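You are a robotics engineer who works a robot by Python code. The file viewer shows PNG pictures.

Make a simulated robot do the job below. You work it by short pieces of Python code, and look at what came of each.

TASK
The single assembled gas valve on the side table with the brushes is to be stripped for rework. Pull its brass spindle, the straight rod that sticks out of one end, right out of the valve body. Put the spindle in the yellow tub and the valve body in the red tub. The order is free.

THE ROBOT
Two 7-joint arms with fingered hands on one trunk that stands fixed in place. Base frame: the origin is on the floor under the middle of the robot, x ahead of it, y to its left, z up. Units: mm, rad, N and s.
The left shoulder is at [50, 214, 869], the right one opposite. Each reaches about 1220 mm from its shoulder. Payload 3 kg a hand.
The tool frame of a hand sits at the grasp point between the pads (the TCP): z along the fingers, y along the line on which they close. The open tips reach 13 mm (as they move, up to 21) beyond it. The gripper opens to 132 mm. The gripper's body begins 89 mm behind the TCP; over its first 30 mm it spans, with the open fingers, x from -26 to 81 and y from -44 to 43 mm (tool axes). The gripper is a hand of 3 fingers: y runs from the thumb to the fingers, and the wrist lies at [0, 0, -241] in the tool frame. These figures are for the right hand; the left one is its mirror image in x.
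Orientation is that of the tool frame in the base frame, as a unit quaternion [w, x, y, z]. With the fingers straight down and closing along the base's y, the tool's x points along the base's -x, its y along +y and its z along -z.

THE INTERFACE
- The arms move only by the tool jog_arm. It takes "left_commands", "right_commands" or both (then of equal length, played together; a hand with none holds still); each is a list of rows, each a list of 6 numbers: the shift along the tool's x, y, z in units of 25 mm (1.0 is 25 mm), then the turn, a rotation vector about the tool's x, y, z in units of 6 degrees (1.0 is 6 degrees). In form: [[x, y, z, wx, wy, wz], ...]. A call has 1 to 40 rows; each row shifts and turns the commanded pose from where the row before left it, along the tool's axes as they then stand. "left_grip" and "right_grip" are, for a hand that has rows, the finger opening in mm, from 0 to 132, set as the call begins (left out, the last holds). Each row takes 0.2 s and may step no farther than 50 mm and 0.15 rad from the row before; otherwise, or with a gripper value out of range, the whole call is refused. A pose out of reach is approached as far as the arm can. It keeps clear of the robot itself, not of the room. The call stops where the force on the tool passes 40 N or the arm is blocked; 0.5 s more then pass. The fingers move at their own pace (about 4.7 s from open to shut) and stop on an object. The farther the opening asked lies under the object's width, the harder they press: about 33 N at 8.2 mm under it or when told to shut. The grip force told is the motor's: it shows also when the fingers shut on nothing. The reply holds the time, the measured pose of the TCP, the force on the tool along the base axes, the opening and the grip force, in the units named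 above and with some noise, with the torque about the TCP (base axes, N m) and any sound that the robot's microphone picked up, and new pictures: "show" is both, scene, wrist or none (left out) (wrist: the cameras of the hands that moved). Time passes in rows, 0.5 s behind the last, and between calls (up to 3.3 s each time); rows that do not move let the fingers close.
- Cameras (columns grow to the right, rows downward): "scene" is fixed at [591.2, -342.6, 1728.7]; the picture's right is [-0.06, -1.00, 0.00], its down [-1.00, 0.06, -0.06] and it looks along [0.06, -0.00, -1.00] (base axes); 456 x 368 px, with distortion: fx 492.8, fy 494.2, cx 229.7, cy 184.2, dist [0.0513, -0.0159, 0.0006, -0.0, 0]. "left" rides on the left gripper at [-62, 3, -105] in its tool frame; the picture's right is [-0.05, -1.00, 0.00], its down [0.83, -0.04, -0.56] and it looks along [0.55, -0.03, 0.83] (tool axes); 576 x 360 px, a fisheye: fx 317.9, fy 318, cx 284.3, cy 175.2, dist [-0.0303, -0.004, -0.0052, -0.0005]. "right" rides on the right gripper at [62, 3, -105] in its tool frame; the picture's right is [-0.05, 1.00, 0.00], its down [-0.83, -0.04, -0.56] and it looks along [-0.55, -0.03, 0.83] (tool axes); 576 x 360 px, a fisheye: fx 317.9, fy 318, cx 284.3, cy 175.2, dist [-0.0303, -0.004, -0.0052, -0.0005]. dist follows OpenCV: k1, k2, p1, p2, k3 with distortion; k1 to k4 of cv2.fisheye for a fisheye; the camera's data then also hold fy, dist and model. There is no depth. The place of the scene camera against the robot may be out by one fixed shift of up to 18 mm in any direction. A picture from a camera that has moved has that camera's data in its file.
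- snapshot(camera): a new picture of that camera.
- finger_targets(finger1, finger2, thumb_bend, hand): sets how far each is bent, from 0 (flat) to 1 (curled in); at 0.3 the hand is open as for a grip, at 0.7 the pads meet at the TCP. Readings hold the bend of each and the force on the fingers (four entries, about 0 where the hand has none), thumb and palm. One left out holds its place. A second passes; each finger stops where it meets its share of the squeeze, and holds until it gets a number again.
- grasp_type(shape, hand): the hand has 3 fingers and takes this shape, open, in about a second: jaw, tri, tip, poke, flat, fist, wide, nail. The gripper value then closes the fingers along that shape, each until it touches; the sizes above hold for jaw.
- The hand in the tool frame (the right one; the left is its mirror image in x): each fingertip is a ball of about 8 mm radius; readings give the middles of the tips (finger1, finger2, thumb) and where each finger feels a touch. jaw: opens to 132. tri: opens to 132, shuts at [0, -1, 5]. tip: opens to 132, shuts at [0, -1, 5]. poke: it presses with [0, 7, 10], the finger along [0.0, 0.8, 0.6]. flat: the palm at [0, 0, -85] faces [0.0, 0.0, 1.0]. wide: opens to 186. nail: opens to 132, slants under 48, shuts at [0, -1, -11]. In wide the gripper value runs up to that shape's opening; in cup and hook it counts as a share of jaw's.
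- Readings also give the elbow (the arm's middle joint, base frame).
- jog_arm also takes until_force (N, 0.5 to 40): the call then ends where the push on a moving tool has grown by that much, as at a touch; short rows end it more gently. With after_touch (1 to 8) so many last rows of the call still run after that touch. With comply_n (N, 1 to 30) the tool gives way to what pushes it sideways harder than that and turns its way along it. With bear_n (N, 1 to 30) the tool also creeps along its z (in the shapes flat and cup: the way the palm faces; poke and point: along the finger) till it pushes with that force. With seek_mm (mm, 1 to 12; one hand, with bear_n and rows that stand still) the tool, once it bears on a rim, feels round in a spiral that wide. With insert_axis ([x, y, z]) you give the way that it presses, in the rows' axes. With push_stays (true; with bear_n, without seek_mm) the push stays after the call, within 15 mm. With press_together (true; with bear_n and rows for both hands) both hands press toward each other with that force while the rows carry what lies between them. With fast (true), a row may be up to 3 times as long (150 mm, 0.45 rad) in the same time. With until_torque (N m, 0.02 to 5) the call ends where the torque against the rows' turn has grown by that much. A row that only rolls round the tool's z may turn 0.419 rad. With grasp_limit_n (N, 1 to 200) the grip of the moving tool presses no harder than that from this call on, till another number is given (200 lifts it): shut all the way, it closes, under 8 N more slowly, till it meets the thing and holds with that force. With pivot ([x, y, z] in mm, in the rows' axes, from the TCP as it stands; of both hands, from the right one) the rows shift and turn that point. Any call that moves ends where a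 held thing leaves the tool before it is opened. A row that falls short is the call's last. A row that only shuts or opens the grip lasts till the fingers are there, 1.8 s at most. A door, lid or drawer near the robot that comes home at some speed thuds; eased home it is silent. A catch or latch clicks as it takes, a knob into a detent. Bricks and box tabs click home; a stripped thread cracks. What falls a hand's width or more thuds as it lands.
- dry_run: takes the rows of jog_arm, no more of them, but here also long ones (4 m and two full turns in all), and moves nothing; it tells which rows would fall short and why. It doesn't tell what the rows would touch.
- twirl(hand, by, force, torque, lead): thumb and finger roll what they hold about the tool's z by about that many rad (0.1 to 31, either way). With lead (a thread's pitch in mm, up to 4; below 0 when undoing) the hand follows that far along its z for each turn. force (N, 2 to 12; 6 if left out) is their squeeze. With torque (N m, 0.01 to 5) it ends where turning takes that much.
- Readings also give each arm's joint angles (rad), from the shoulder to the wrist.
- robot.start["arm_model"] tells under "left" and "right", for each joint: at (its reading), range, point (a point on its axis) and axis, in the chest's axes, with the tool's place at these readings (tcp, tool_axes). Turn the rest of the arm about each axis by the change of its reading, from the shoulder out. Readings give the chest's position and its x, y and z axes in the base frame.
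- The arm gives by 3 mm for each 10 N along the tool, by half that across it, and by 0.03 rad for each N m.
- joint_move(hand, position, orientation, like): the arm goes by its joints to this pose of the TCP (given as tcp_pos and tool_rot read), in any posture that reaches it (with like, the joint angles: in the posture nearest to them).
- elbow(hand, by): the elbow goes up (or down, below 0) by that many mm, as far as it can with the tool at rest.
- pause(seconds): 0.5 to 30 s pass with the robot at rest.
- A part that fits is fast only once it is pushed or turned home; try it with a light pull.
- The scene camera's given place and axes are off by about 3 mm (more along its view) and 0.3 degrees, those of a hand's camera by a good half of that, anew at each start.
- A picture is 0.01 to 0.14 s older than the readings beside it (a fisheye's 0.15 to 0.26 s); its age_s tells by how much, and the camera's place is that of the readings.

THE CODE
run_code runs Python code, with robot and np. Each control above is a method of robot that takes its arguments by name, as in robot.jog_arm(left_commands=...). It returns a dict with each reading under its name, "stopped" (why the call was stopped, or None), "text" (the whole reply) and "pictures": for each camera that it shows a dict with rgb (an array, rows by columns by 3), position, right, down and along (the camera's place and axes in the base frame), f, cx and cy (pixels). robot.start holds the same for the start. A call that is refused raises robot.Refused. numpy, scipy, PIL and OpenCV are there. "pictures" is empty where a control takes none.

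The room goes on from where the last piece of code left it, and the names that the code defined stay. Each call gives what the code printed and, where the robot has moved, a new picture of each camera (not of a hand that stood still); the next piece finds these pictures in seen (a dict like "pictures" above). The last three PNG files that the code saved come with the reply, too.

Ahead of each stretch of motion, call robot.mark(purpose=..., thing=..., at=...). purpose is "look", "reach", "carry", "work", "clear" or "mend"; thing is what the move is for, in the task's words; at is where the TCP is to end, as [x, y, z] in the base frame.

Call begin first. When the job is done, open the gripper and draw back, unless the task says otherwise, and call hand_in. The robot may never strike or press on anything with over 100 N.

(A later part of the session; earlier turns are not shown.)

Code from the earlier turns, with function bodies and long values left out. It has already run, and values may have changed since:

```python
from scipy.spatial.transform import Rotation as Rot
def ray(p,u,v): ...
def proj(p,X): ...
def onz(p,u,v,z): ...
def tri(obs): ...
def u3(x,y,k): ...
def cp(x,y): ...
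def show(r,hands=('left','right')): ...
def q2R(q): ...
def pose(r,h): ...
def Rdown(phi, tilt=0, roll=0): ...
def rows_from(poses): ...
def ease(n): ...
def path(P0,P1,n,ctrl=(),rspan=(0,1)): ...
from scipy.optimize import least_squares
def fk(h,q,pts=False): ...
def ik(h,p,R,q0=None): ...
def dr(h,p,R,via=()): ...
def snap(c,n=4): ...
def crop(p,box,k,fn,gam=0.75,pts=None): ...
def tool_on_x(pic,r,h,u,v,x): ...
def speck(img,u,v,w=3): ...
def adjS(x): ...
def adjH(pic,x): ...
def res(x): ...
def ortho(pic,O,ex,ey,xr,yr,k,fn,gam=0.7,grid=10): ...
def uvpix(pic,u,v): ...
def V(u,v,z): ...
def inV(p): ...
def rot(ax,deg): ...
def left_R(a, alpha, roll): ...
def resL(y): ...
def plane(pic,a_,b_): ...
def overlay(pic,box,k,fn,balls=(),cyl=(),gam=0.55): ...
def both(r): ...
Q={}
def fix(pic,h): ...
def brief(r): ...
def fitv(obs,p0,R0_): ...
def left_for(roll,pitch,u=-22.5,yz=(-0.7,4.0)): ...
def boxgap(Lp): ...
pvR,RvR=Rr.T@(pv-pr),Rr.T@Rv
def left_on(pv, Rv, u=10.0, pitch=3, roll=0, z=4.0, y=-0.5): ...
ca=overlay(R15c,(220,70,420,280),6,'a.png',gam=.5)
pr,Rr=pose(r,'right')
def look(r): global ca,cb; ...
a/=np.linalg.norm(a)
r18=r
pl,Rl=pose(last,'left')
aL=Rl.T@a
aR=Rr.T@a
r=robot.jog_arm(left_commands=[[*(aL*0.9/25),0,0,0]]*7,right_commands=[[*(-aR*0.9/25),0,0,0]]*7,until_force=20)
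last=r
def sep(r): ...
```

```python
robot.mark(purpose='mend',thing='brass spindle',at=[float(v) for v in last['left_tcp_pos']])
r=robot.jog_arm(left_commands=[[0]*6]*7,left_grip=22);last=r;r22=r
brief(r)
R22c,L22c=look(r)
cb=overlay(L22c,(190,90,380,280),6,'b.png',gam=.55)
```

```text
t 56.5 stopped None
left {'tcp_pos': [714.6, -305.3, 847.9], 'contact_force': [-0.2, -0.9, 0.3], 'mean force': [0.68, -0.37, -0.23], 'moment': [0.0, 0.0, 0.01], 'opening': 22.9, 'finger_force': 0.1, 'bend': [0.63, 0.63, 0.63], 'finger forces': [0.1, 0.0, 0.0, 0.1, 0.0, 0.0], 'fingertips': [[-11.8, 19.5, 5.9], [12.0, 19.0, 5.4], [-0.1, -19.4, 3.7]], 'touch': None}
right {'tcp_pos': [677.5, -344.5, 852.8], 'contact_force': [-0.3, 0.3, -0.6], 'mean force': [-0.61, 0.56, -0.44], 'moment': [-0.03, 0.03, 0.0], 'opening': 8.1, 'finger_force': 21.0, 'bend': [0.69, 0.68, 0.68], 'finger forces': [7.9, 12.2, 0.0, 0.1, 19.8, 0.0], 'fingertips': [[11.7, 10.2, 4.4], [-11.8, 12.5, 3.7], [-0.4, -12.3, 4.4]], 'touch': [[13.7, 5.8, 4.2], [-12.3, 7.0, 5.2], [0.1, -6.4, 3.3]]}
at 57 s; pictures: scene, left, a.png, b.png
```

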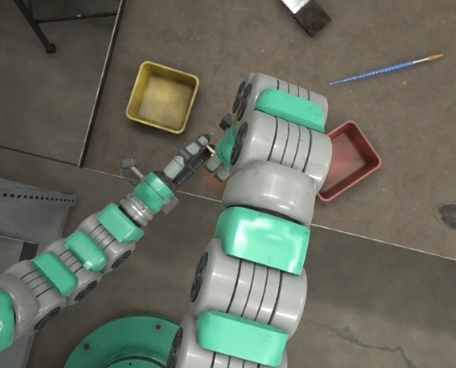

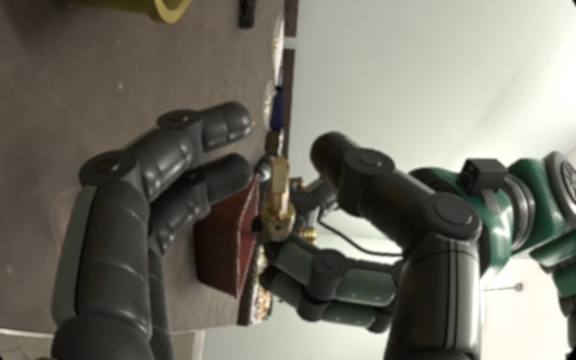

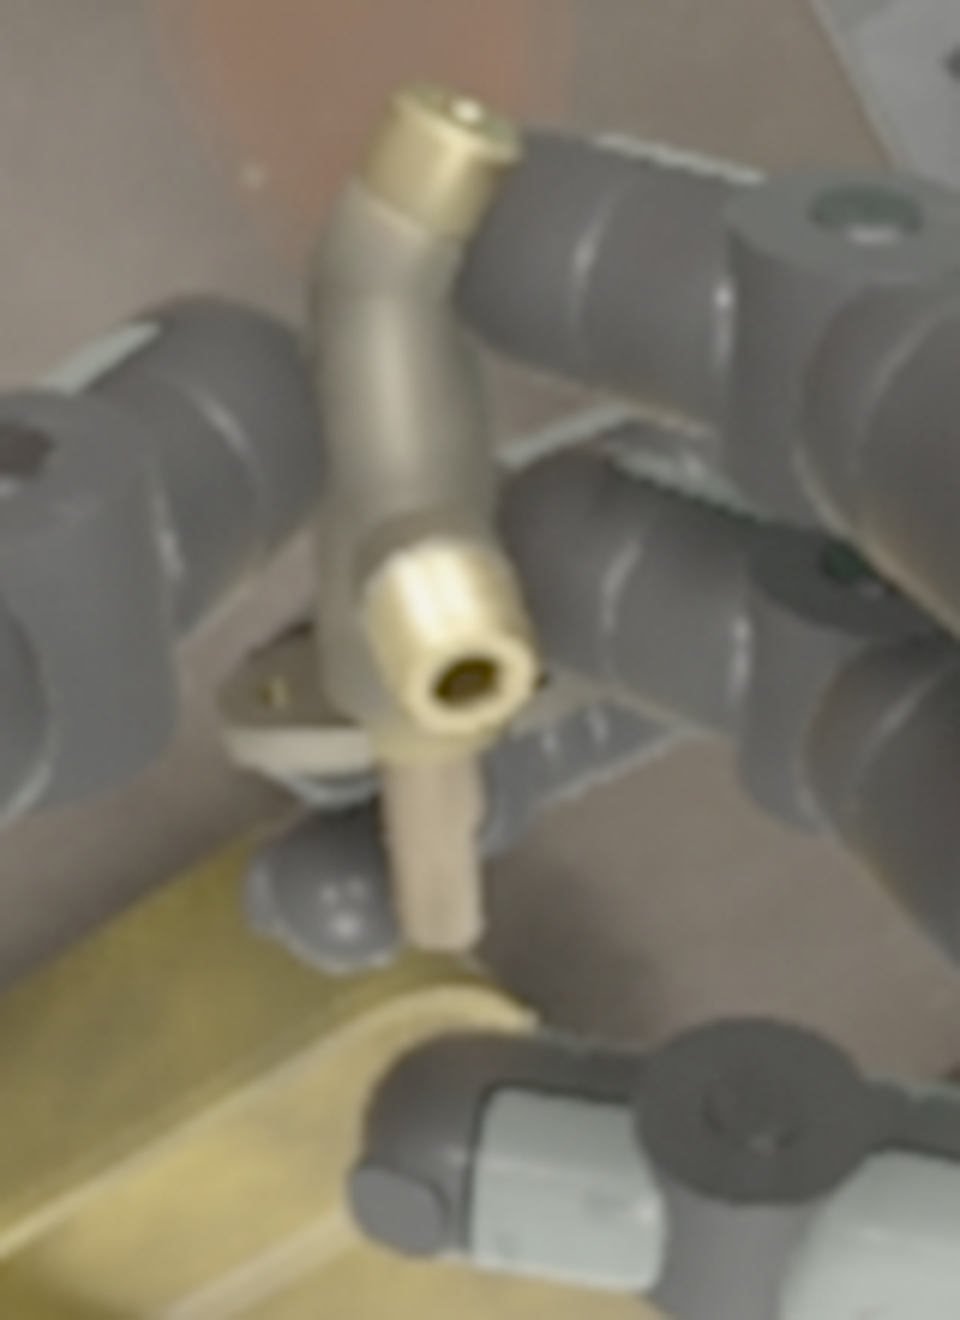

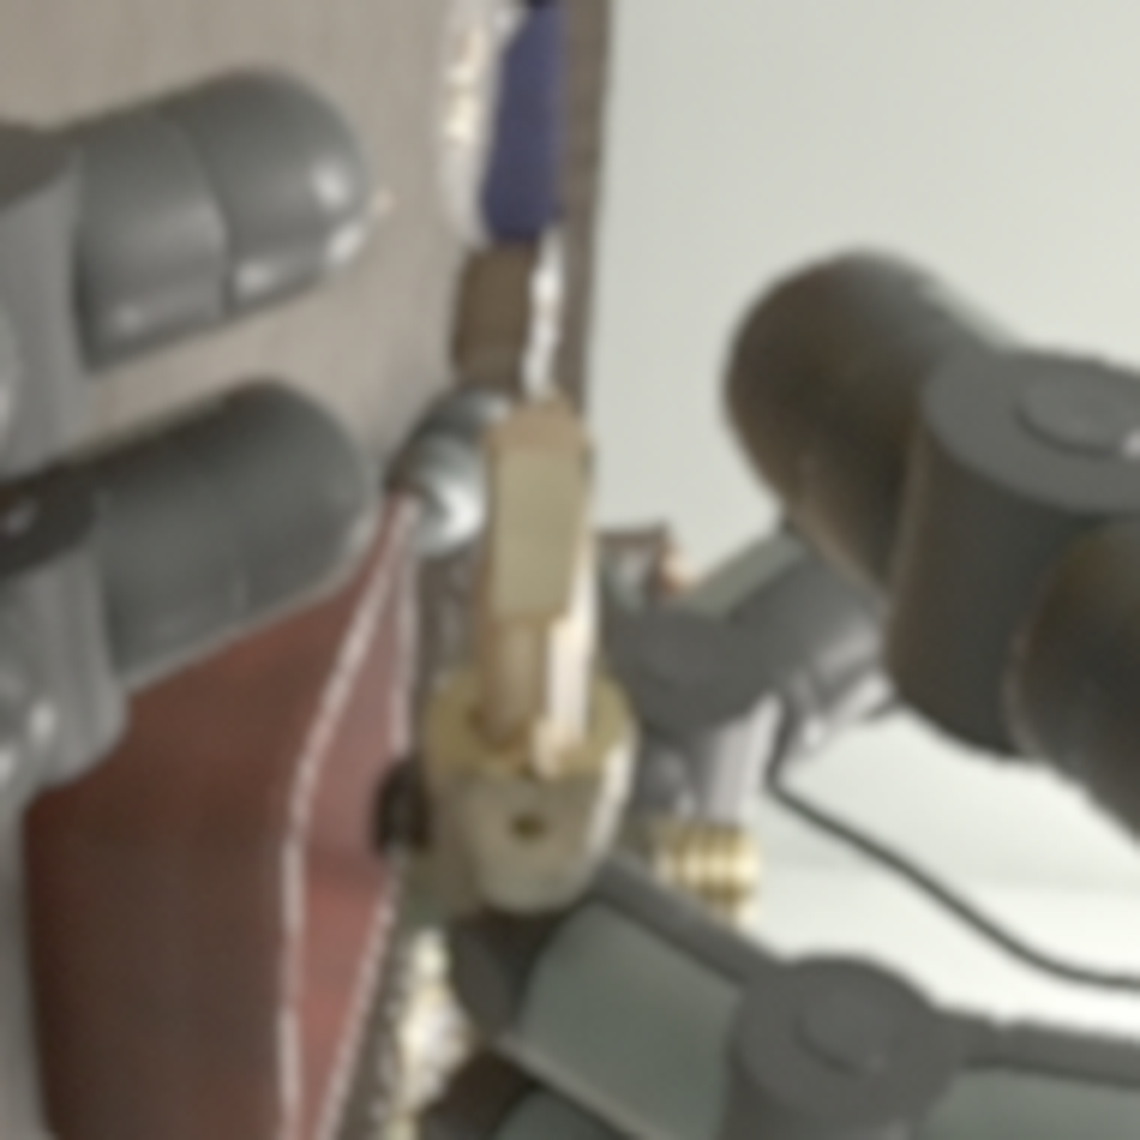

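```python
pr,Rr=pose(r22,'right');pl,Rl=pose(r22,'left')
for nm,a_,b_ in [('tip',cb(537,432),ca(442,930)),('base',cb(530,728),ca(422,702)),('th',cb(848,378),ca(474,1146)),('f2',cb(264,488),ca(352,892))]:
    X,e=tri([(L22c,*a_),(R22c,*b_)]);Q[nm]=X;print(nm,Rr.T@(X-pr),Rl.T@(X-pl),e)
print(np.linalg.norm(Q['tip']-Q['base']))
pv,Rv=fitv([(R22c,'noz',ca(464,110),1),(R22c,'holeB',ca(274,690),1),(R22c,'port',ca(467,680),1),(R22c,'tip',ca(442,930),1),(R22c,'base',ca(422,702),1),(L22c,'tip',cb(537,432),1),(L22c,'base',cb(530,728),1),(L22c,'hole2F',cb(527,825),1)],pr+Rr@pvR,Rr@RvR)
print(Rr.T@(pv-pr),(Rr.T@Rv).T);print(Rl.T@(pv-pl),(Rl.T@Rv).T)
def width(p_,R_,picA,uvA,picB,uvB,x0):
    f=lambda y:np.r_[proj(picA,p_+R_@[y[0],y[1],y[2]])[0]-uvA,proj(picB,p_+R_@[-y[0],y[1],y[2]])[0]-uvB]
    o=least_squares(f,x0);return o.x,o.fun
print('left thumb dip',width(pl,Rl,R22c,ca(752,1112),L22c,cb(1090,412),[9,-32,-15]))
c_=overlay(L22c,(250,130,480,350),5,'b.png',gam=.5)
print('right dip',width(pr,Rr,R22c,ca(866,217),L22c,cb(838,1030),[20,27,-13]))
```

```text
tip [-50.731   0.954   8.035] [2.787 0.269 1.038] [0.7, 0.7]
base [-24.853   0.372   5.804] [28.734 -0.07   2.309] [0.5, 0.5]
th [-55.194   2.608 -12.114] [ -0.38  -19.969   4.044] [0.6, 0.6]
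f2 [-49.59   -4.368  20.896] [ 3.009 14.055  3.257] [7.3, 7.3]
25.980097810396163
res [-0.1 -0.1  0.6  0.4  0.4 -0.4 -0.2 -2.4  0.4 -0.7  0.9 -0.  -0.4 -2.1  1.2 -0.4]
[-25.437   0.324   6.32 ] [[-0.997  0.017  0.07 ]
 [-0.066  0.17  -0.983]
 [-0.028 -0.985 -0.169]]
[28.118  0.403  2.232] [[-0.999 -0.001 -0.04 ]
 [-0.001 -0.998  0.061]
 [-0.04   0.061  0.997]]
left thumb dip (array([  8.946, -29.951, -14.384]), array([-0.034, -0.034,  0.029,  0.021]))
right dip (array([19.233, 27.167, -9.655]), array([ 0.58 ,  0.357, -0.445, -0.689]))
at 57 s; pictures: b.png
```

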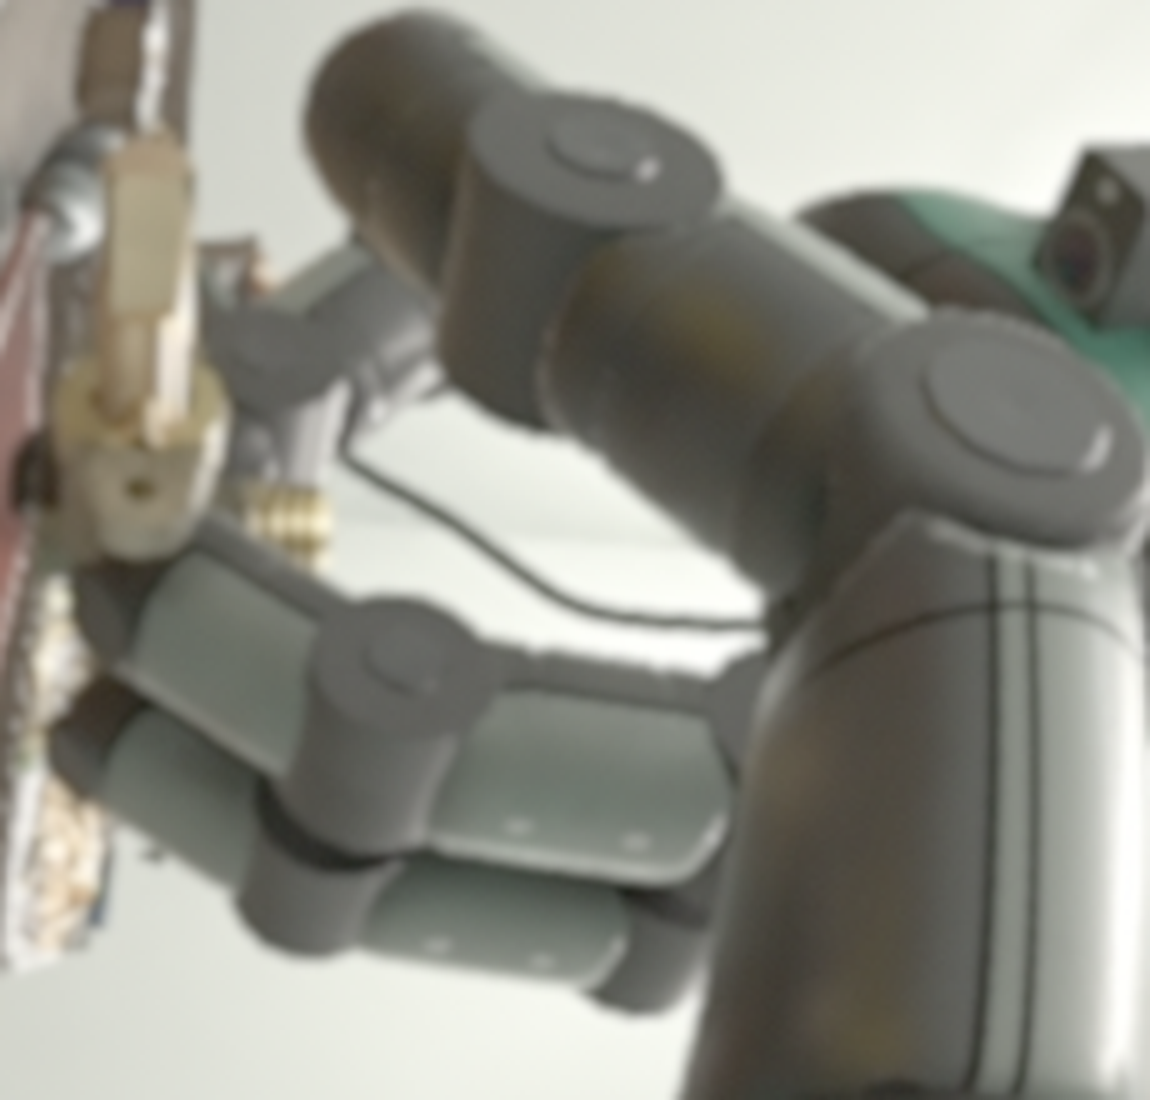

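```python
ax=(Q['tip']-Q['base']);ax/=np.linalg.norm(ax);ax=ax+Rv[:,0];ax/=np.linalg.norm(ax)
yv=-Rl[:,1];yv=yv-ax*(ax@yv);yv/=np.linalg.norm(yv);Rs=np.stack([ax,yv,np.cross(ax,yv)],1)
bs=(pv+Q['base'])/2
_,RLg=left_on(bs,Rs,pitch=1.5);RLg=RLg@rot([0,0,1],-4)
PLg=bs+ax*6.5-RLg@np.array([0,-0.3,5.0])
print(Rl.T@(PLg-pl),np.degrees(Rot.from_matrix(Rl.T@RLg).as_rotvec()))
print('thumb dip/pip in right',Rr.T@(PLg+RLg@[9,-23,-14]-pr),Rr.T@(PLg+RLg@[10.5,-45,-42]-pr))
r=robot.jog_arm(left_commands=rows_from(path((pl,Rl),(PLg,RLg),5)));last=r;r23=r
brief(r);print(PLg)
pr,Rr=pose(r,'right');pl,Rl=pose(r,'left');print([Rs.T@(pl+Rl@t-bs) for t in r['left_fingertips']])
R23c,L23c=look(r)
```

```text
[22.046  0.506 -3.016] [ 0.048 -1.038 -4.344]
thumb dip/pip in right [-25.708  24.359 -12.188] [-27.021  56.677 -27.156]
t 57.8 stopped None
left {'tcp_pos': [695.9, -314.8, 847.0], 'contact_force': [-0.1, 0.1, -0.3], 'mean force': None, 'moment': [-0.03, 0.02, -0.03], 'opening': 22.8, 'finger_force': 0.1, 'bend': [0.63, 0.63, 0.63], 'finger forces': [0.0, 0.0, 0.0, 0.1, 0.0, 0.0], 'fingertips': [[-12.0, 18.8, 5.1], [12.0, 19.0, 5.4], [-0.1, -19.4, 3.7]], 'touch': None}
right {'tcp_pos': [677.5, -344.5, 852.9], 'contact_force': [0.8, 0.2, -0.8], 'mean force': None, 'moment': [0.01, 0.0, -0.01], 'opening': 8.1, 'finger_force': 20.7, 'bend': [0.69, 0.68, 0.68], 'finger forces': [8.0, 11.9, 0.1, 0.0, 19.6, 0.0], 'fingertips': [[11.7, 10.2, 4.4], [-11.8, 12.5, 3.7], [-0.4, -12.3, 4.4]], 'touch': [[13.9, 5.8, 4.2], [-11.9, 7.4, 5.1], [0.6, -6.1, 4.2]]}
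[ 696.129 -317.715  848.174]
[array([ 19.014, -21.234,  -1.831]), array([ -4.94 , -19.737,  -2.17 ]), array([ 9.883, 17.717, -3.325])]
at 58 s; pictures: scene, left, a.png, b.png
```

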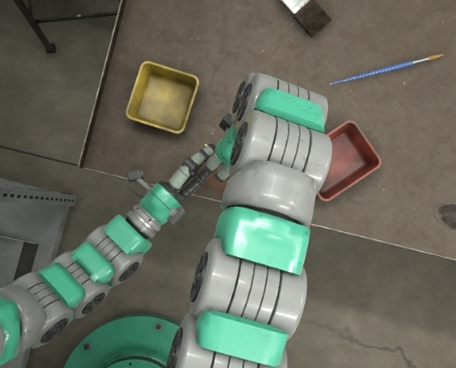

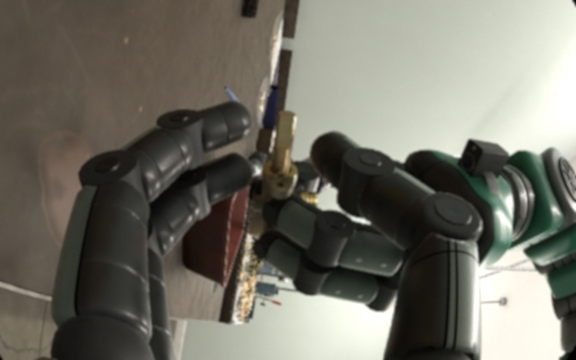

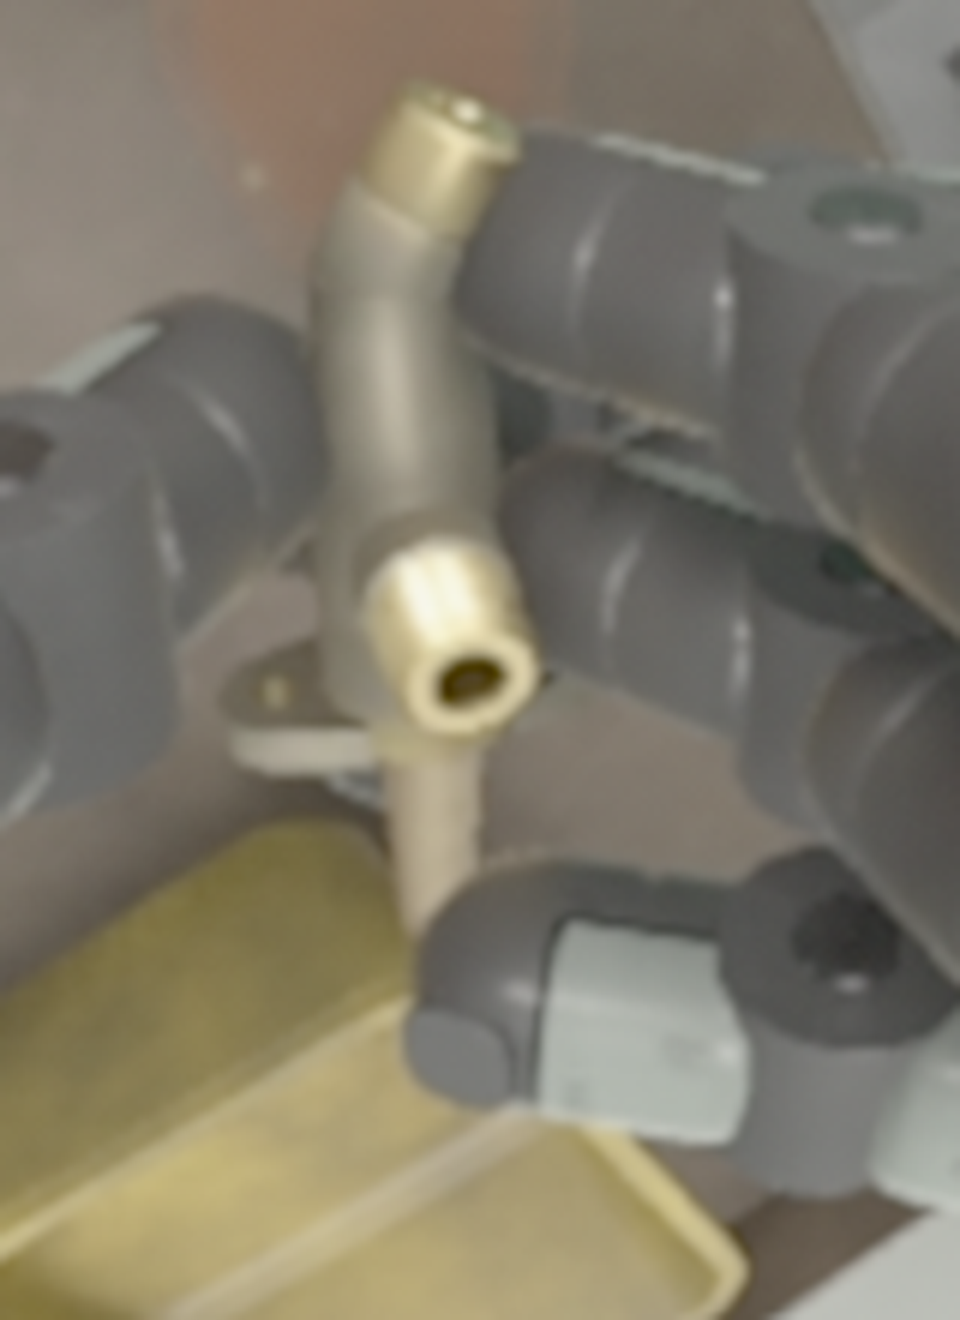

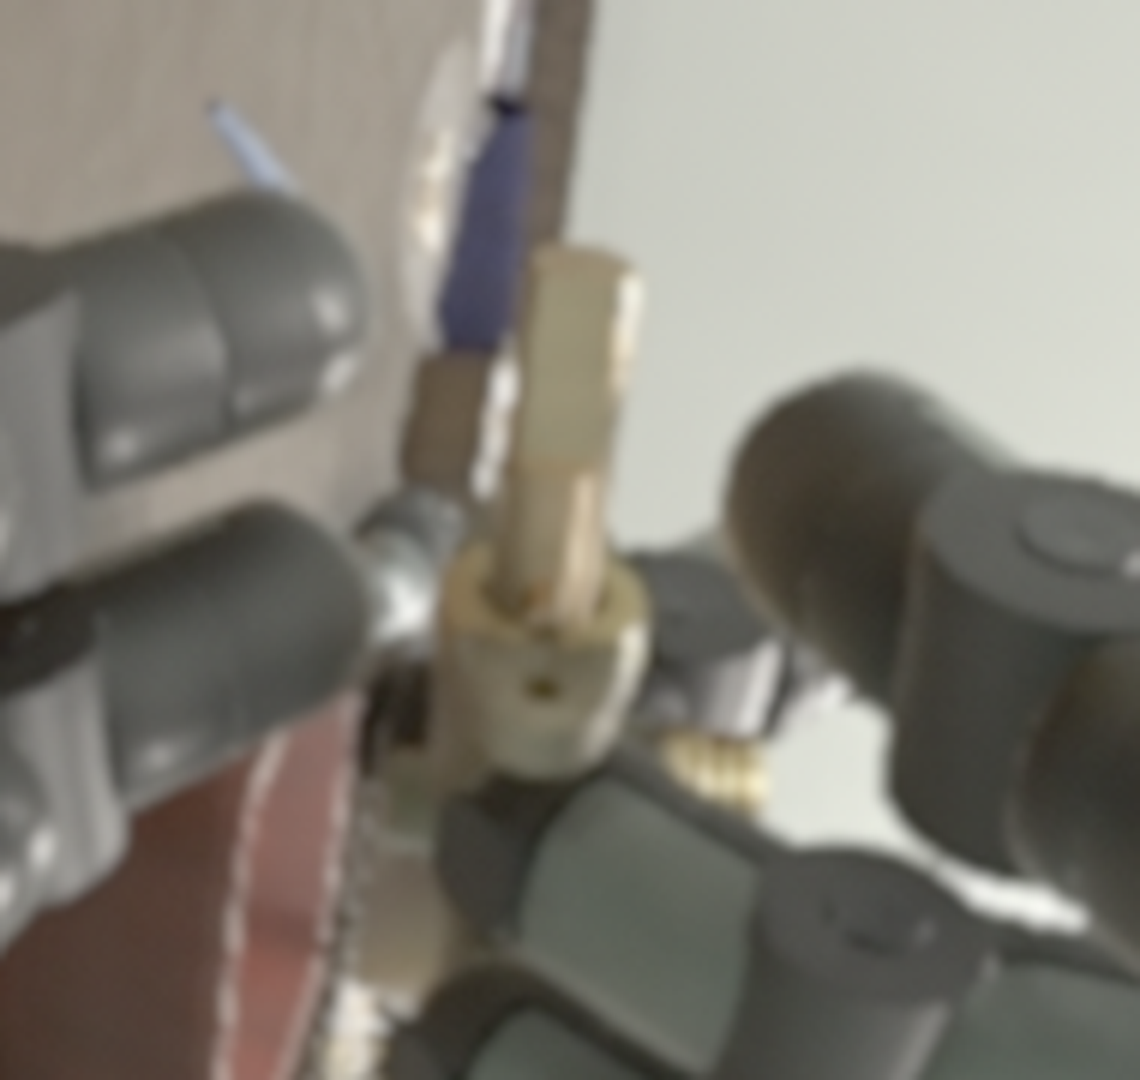

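```python
for nm,a_,b_ in [('tip',cb(580,272),ca(442,930)),('base',cb(547,592),ca(422,702)),('th',cb(848,498),ca(533,977))]:
    X,e=tri([(L23c,*a_),(R23c,*b_)]);Q[nm]=X;print(nm,Rr.T@(X-pr),Rl.T@(X-pl),e)
print(np.linalg.norm(Q['tip']-Q['base']),Rl.T@(PLg-pl))
R23d,L23d=look(r23)
print(R23d['position']-R23c['position'])
```

```text
tip [-48.872   0.931   8.085] [-15.334  -2.695   6.556] [2.0, 2.0]
base [-24.318   0.47    6.221] [ 9.222 -0.905  7.187] [1.2, 1.2]
th [-36.745   7.286 -10.703] [ -0.548 -20.516   4.493] [1.2, 1.2]
24.629256180574327 [ 1.933 -1.188  2.186]
[0. 0. 0.]
at 58 s; pictures: a.png, b.png
```

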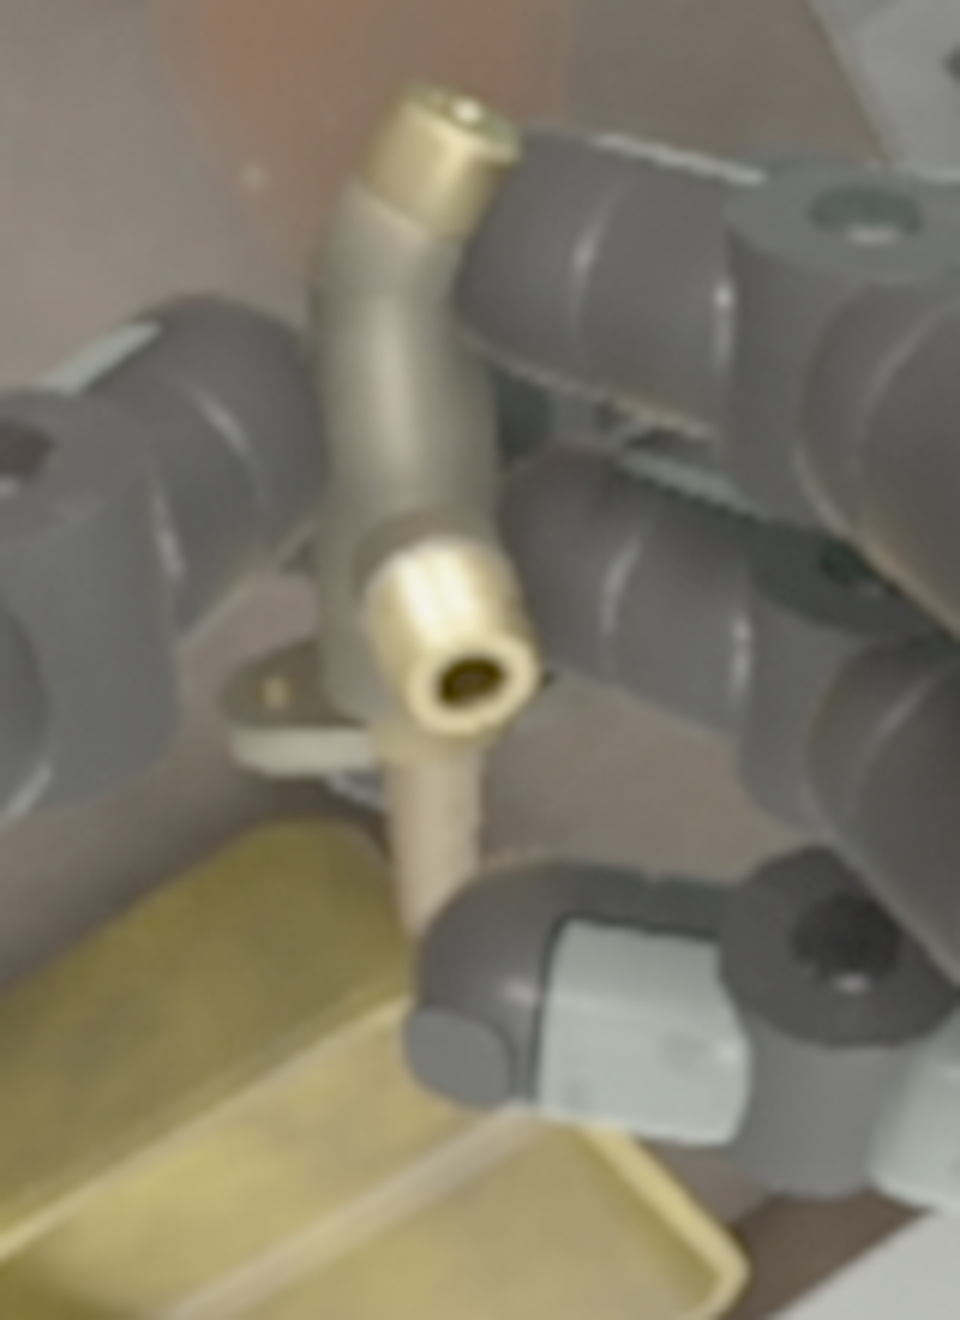

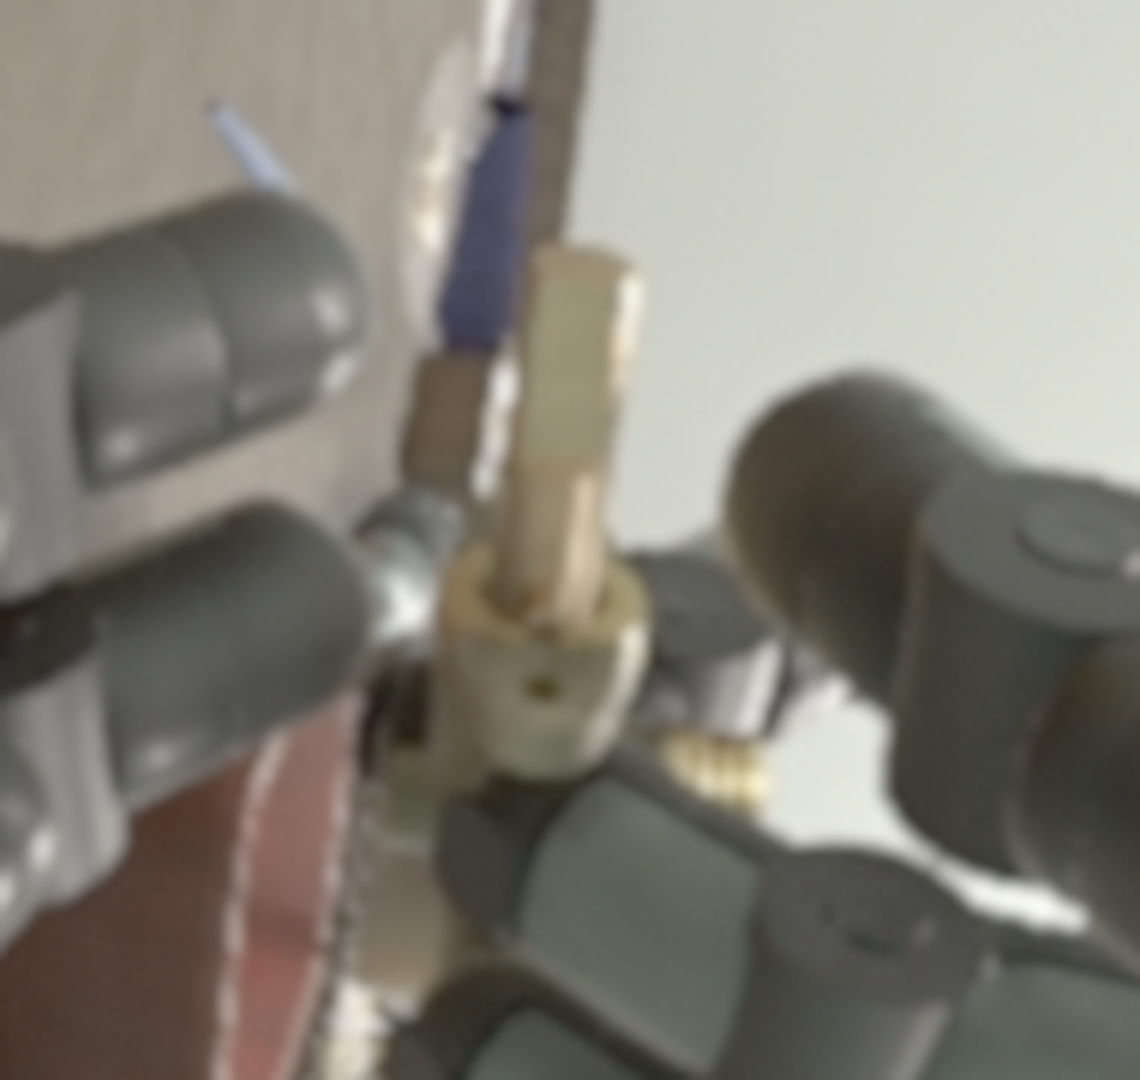

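```python
r=robot.jog_arm(left_commands=[[2.9/25,-0.5/25,1.7/25,0,0,0]]+[[0]*6]*7,left_grip=0,grasp_limit_n=7);last=r;r24=r
brief(r);print(Rl.T@(np.array(r['left_tcp_pos'])-pl))
R24c,L24c=look(r)
```

```text
t 59.8 stopped None
left {'tcp_pos': [695.3, -319.1, 848.6], 'contact_force': [0.3, 1.5, 0.5], 'mean force': [0.22, 0.51, -0.21], 'moment': [-0.01, 0.01, 0.02], 'opening': 5.0, 'finger_force': 4.8, 'bend': [0.7, 0.66, 0.68], 'finger forces': [2.8, 2.9, 0.1, 0.0, 5.8, 0.0], 'fingertips': [[-12.8, 8.1, 4.5], [11.8, 13.8, 6.2], [0.1, -12.1, 3.7]], 'touch': [[-10.4, 2.2, 6.1], [11.9, 7.0, 5.5], [3.3, -6.3, 4.3]]}
right {'tcp_pos': [677.5, -344.7, 853.0], 'contact_force': [1.1, -1.3, -0.3], 'mean force': [-0.42, -0.51, -0.11], 'moment': [-0.02, -0.04, 0.02], 'opening': 7.6, 'finger_force': 20.6, 'bend': [0.69, 0.68, 0.68], 'finger forces': [8.0, 11.7, 0.0, 0.0, 19.5, 0.0], 'fingertips': [[11.7, 10.2, 4.4], [-11.8, 12.5, 3.7], [-0.4, -12.3, 4.4]], 'touch': [[13.7, 6.0, 3.5], [-12.3, 7.1, 4.6], [0.1, -6.4, 4.5]]}
[ 3.52  -1.497  2.603]
at 60 s; pictures: scene, left, a.png, b.png
```

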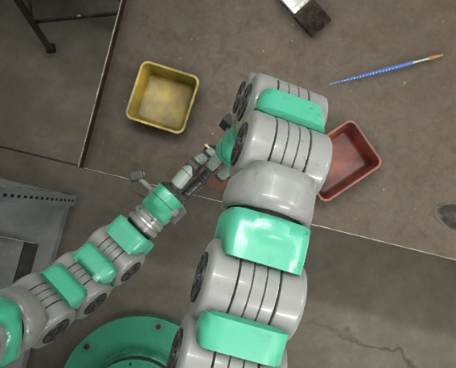

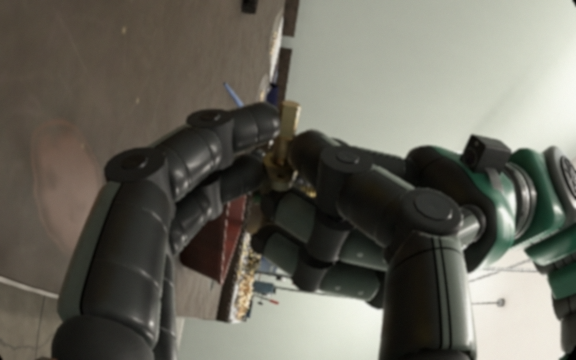

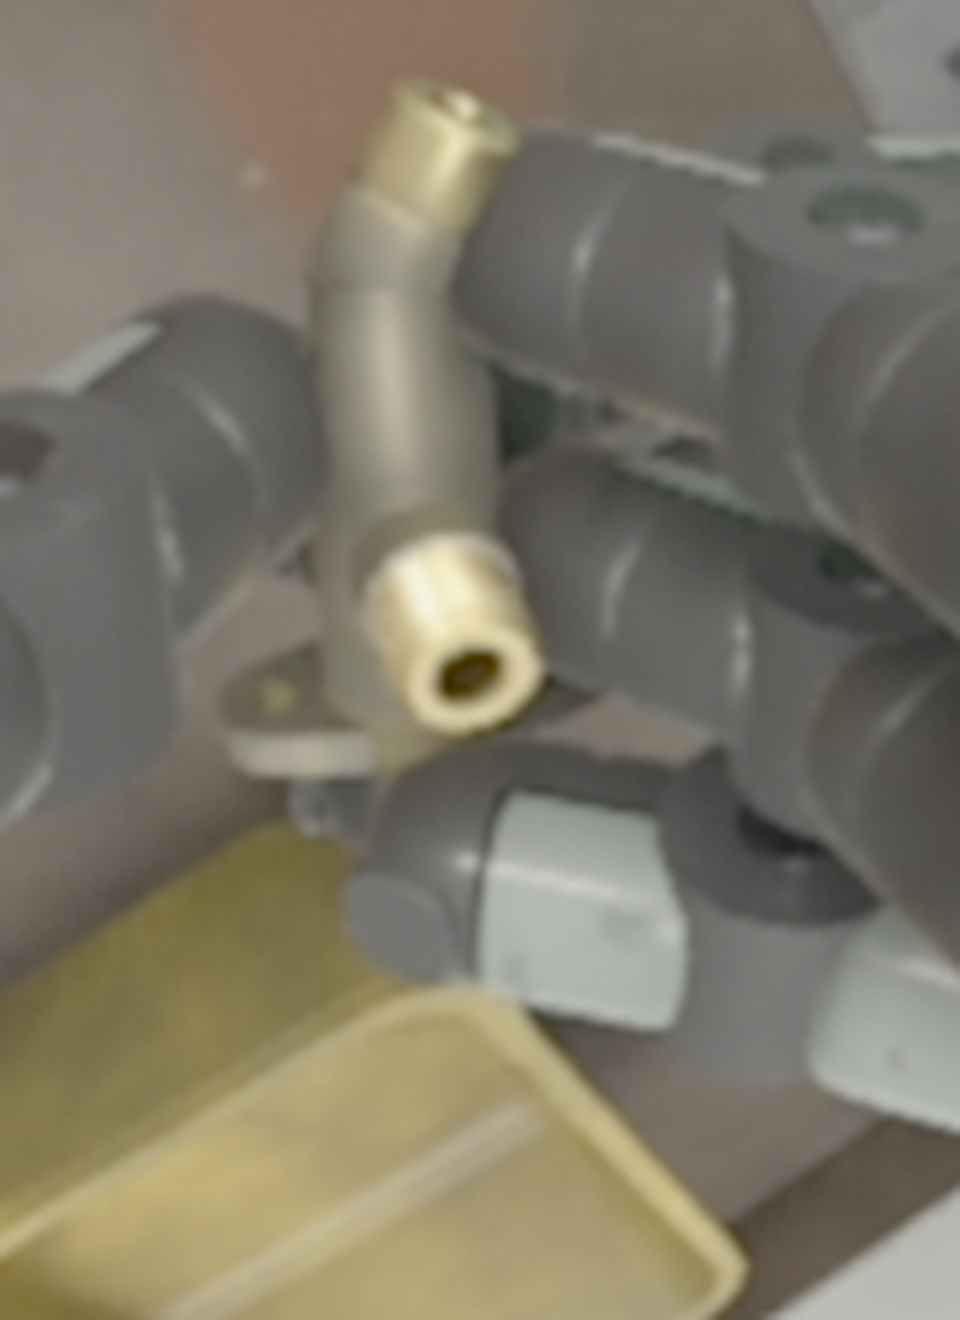

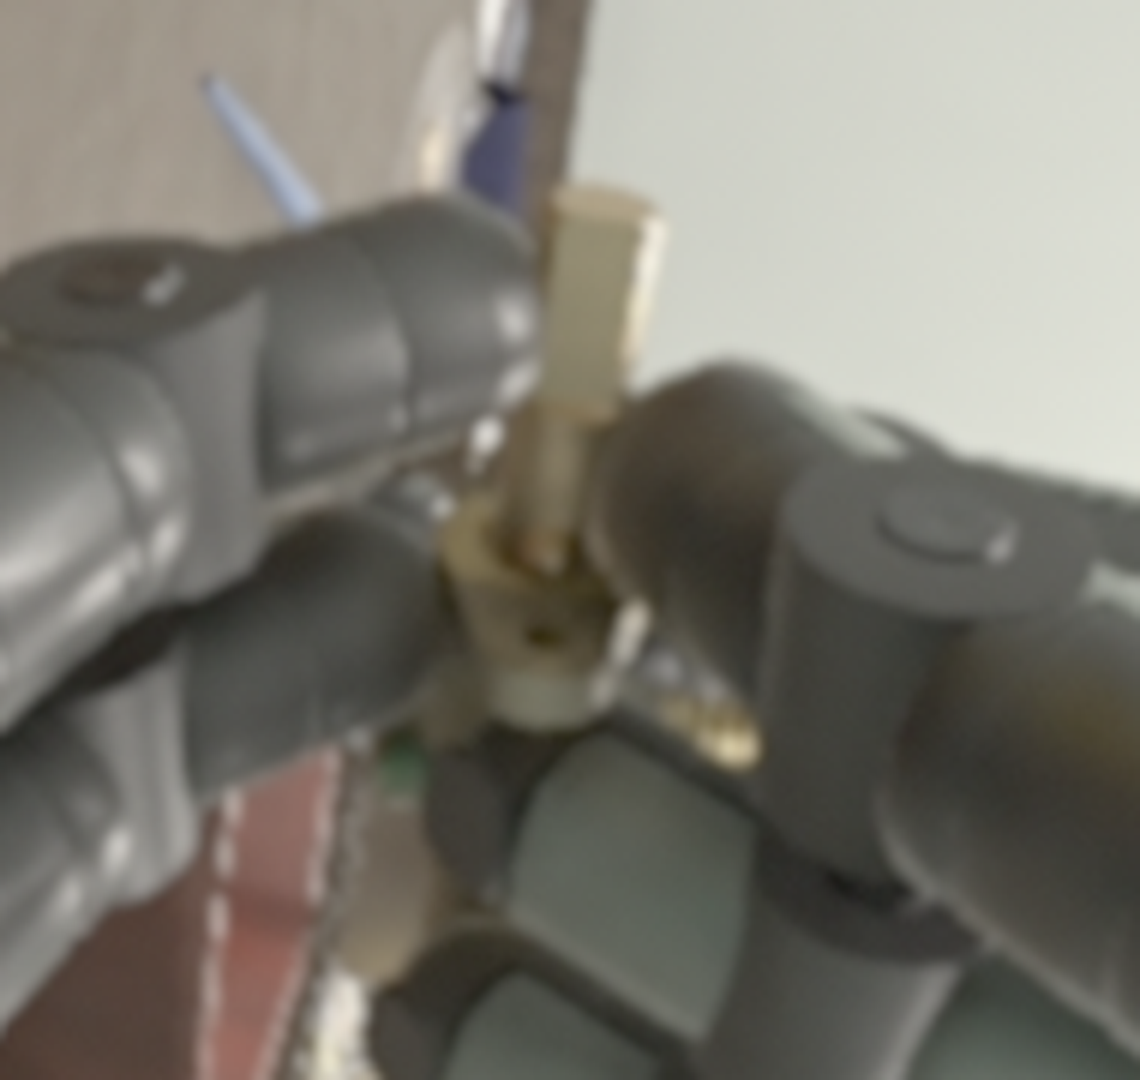

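```python
pl,Rl=pose(last,'left');pr,Rr=pose(last,'right');a=ax.copy();aL=Rl.T@a;aR=Rr.T@a;print(aL,aR)
robot.mark(purpose='work',thing='brass spindle',at=[float(v) for v in pl+a*25])
r=robot.jog_arm(left_commands=[[*(aL*1.0/25),0,0,0]]*4,grasp_limit_n=28);last=r;r25=r
r18=r24
brief(r);print('F left tool',Rl.T@r['left_contact_force'],Rl.T@r['right_contact_force'],sep(r))
R25c,L25c=look(r)
```

```text
[-0.997 -0.071 -0.027] [-0.997  0.017  0.081]
t 61.1 stopped None
left {'tcp_pos': [695.5, -318.5, 849.2], 'contact_force': [-2.4, -1.5, 0.6], 'mean force': None, 'moment': [-0.02, 0.02, -0.06], 'opening': 5.6, 'finger_force': 27.4, 'bend': [0.71, 0.67, 0.68], 'finger forces': [11.4, 10.8, 0.1, 0.0, 22.6, 0.0], 'fingertips': [[-11.9, 7.4, 4.9], [12.2, 12.6, 4.5], [0.4, -9.9, 2.4]], 'touch': [[-10.8, 2.6, 4.5], [11.7, 6.9, 4.8], [-0.1, -5.3, 3.6]]}
right {'tcp_pos': [679.0, -342.5, 853.0], 'contact_force': [2.1, 2.9, 0.4], 'mean force': None, 'moment': [0.03, -0.05, 0.04], 'opening': 7.9, 'finger_force': 30.0, 'bend': [0.69, 0.68, 0.68], 'finger forces': [10.7, 13.4, 0.0, 0.0, 23.6, 0.1], 'fingertips': [[11.7, 10.2, 4.4], [-11.8, 12.5, 3.7], [-0.4, -12.3, 4.4]], 'touch': [[14.2, 6.1, 4.3], [-11.7, 6.9, 5.0], [-0.9, -6.2, 3.4]]}
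F left tool [ 2.822 -0.273 -0.574] [-3.459 -0.681 -0.743] [ 2.092 -0.419  0.241]
at 61 s; pictures: scene, a.png, b.png
```

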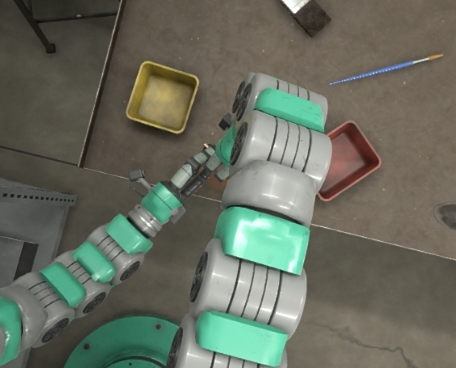

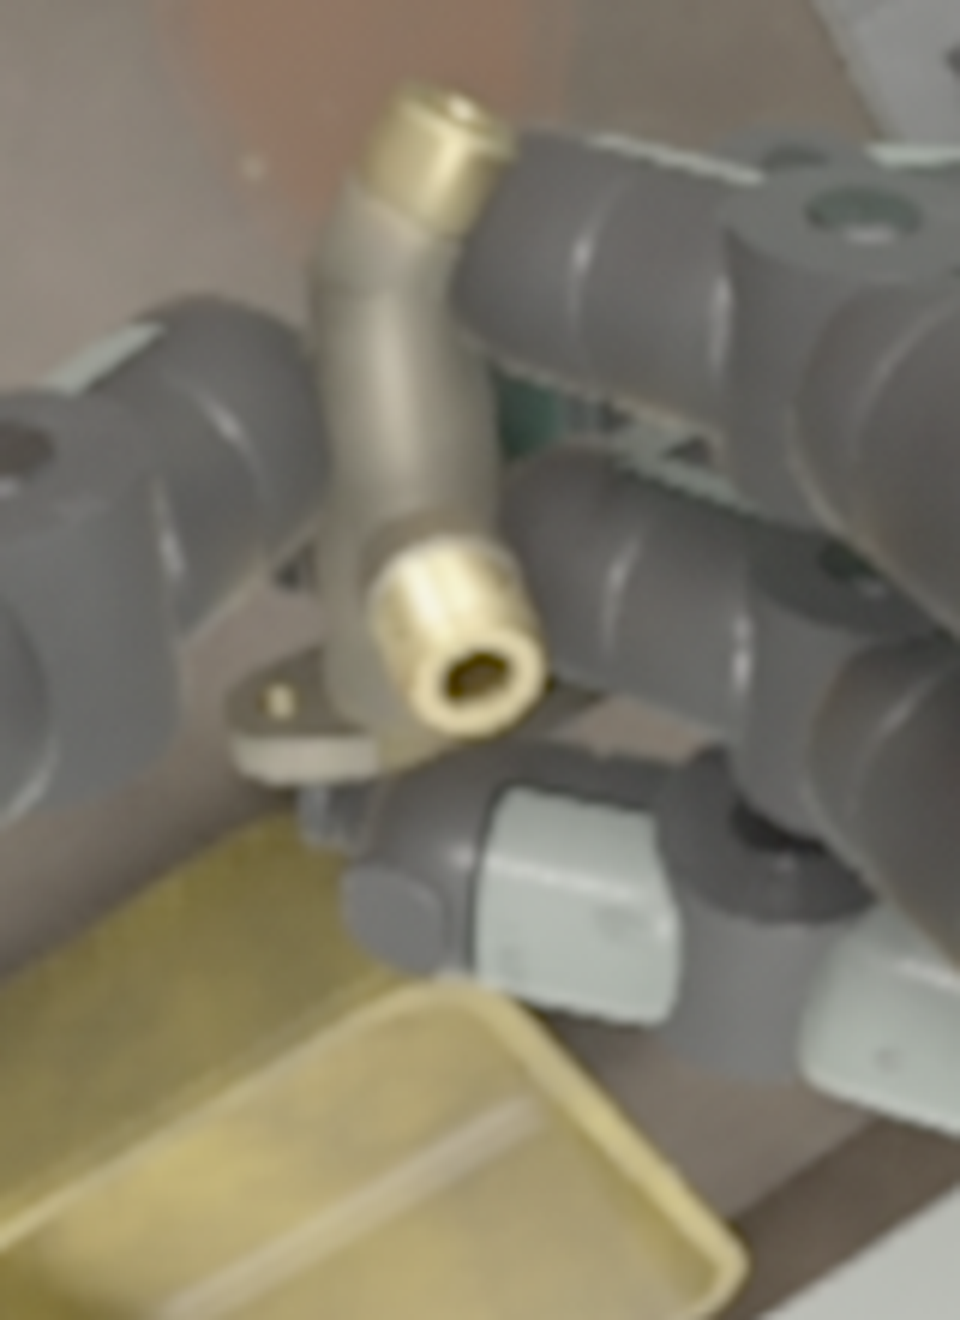

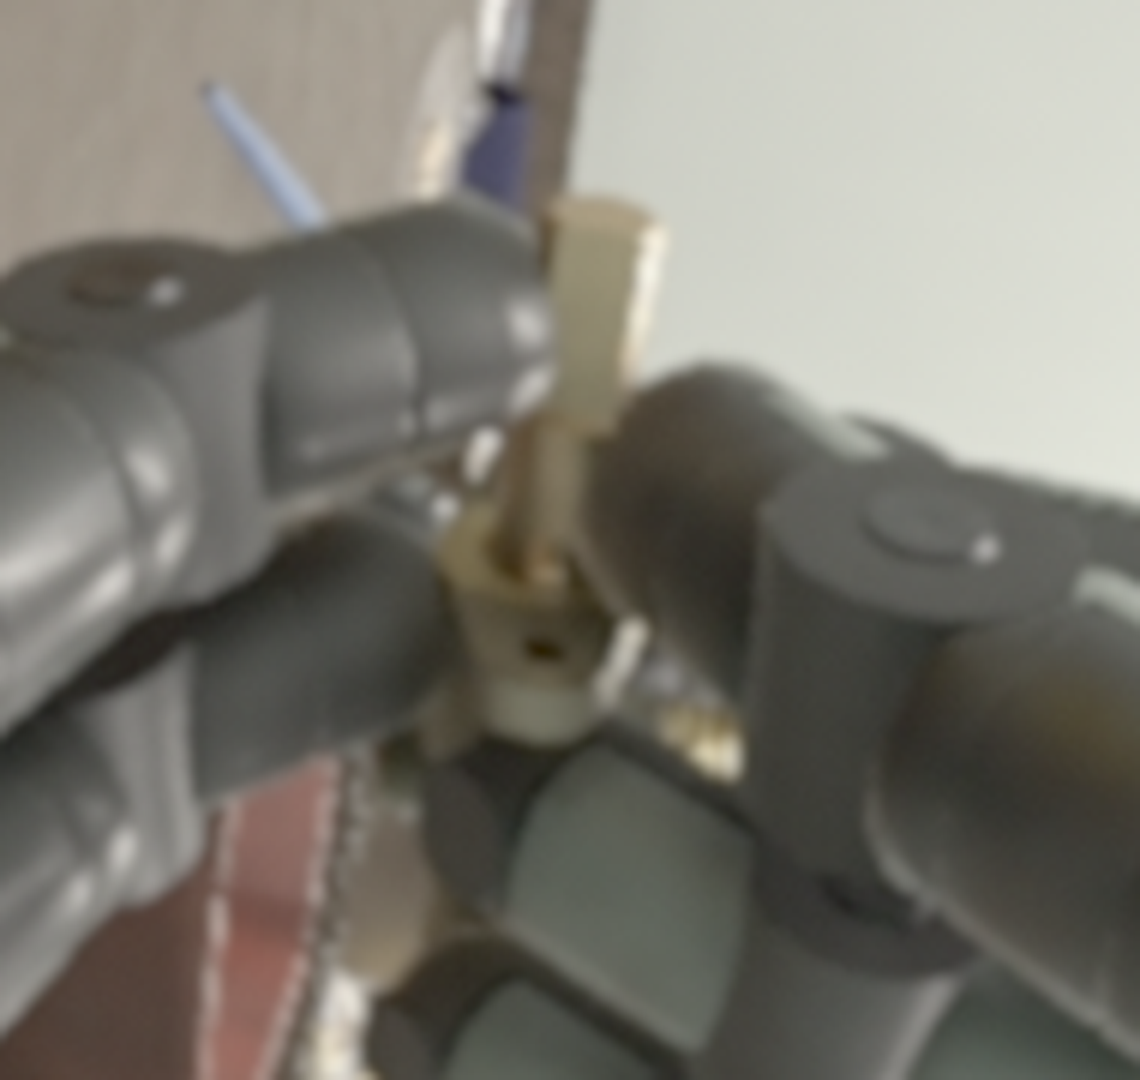

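```python
def pull(mm,n,**kw):
    r=robot.jog_arm(left_commands=[[*(aL*mm/2/n/25),0,0,0]]*n,right_commands=[[*(-aR*mm/2/n/25),0,0,0]]*n,**kw)
    brief(r);print('F left tool',Rl.T@r['left_contact_force'],Rl.T@r['right_contact_force'],'sep',sep(r));return r
r=pull(9,3);last=r;r26=r
R26c,L26c=look(r)
```

```text
t 62.2 stopped None
left {'tcp_pos': [699.5, -311.5, 847.4], 'contact_force': [-0.7, 2.8, 0.6], 'mean force': None, 'moment': [0.01, -0.01, -0.04], 'opening': 6.1, 'finger_force': 28.1, 'bend': [0.7, 0.71, 0.69], 'finger forces': [13.6, 11.4, 0.0, 0.1, 23.8, 0.0], 'fingertips': [[-11.7, 8.1, 5.0], [11.7, 8.9, 2.9], [0.7, -9.2, 2.9]], 'touch': [[-10.2, 3.0, 3.9], [11.6, 4.9, 4.8], [-1.0, -3.0, 4.0]]}
right {'tcp_pos': [674.7, -348.2, 854.5], 'contact_force': [0.8, -1.7, 0.7], 'mean force': None, 'moment': [0.0, 0.04, -0.01], 'opening': 8.5, 'finger_force': 30.3, 'bend': [0.69, 0.68, 0.68], 'finger forces': [13.4, 15.3, 0.1, 0.1, 30.2, 0.0], 'fingertips': [[11.7, 10.2, 4.4], [-11.8, 12.5, 3.7], [0.9, -11.8, 3.3]], 'touch': [[14.9, 6.2, 4.0], [-11.6, 6.7, 4.9], [-0.3, -5.1, 3.9]]}
 * heard pop
F left tool [-1.339 -0.508 -2.577] [ 0.646 -0.796  1.723] sep [-12.903   1.725  -3.167]
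at 62 s; pictures: scene, right, left, a.png, b.png
```

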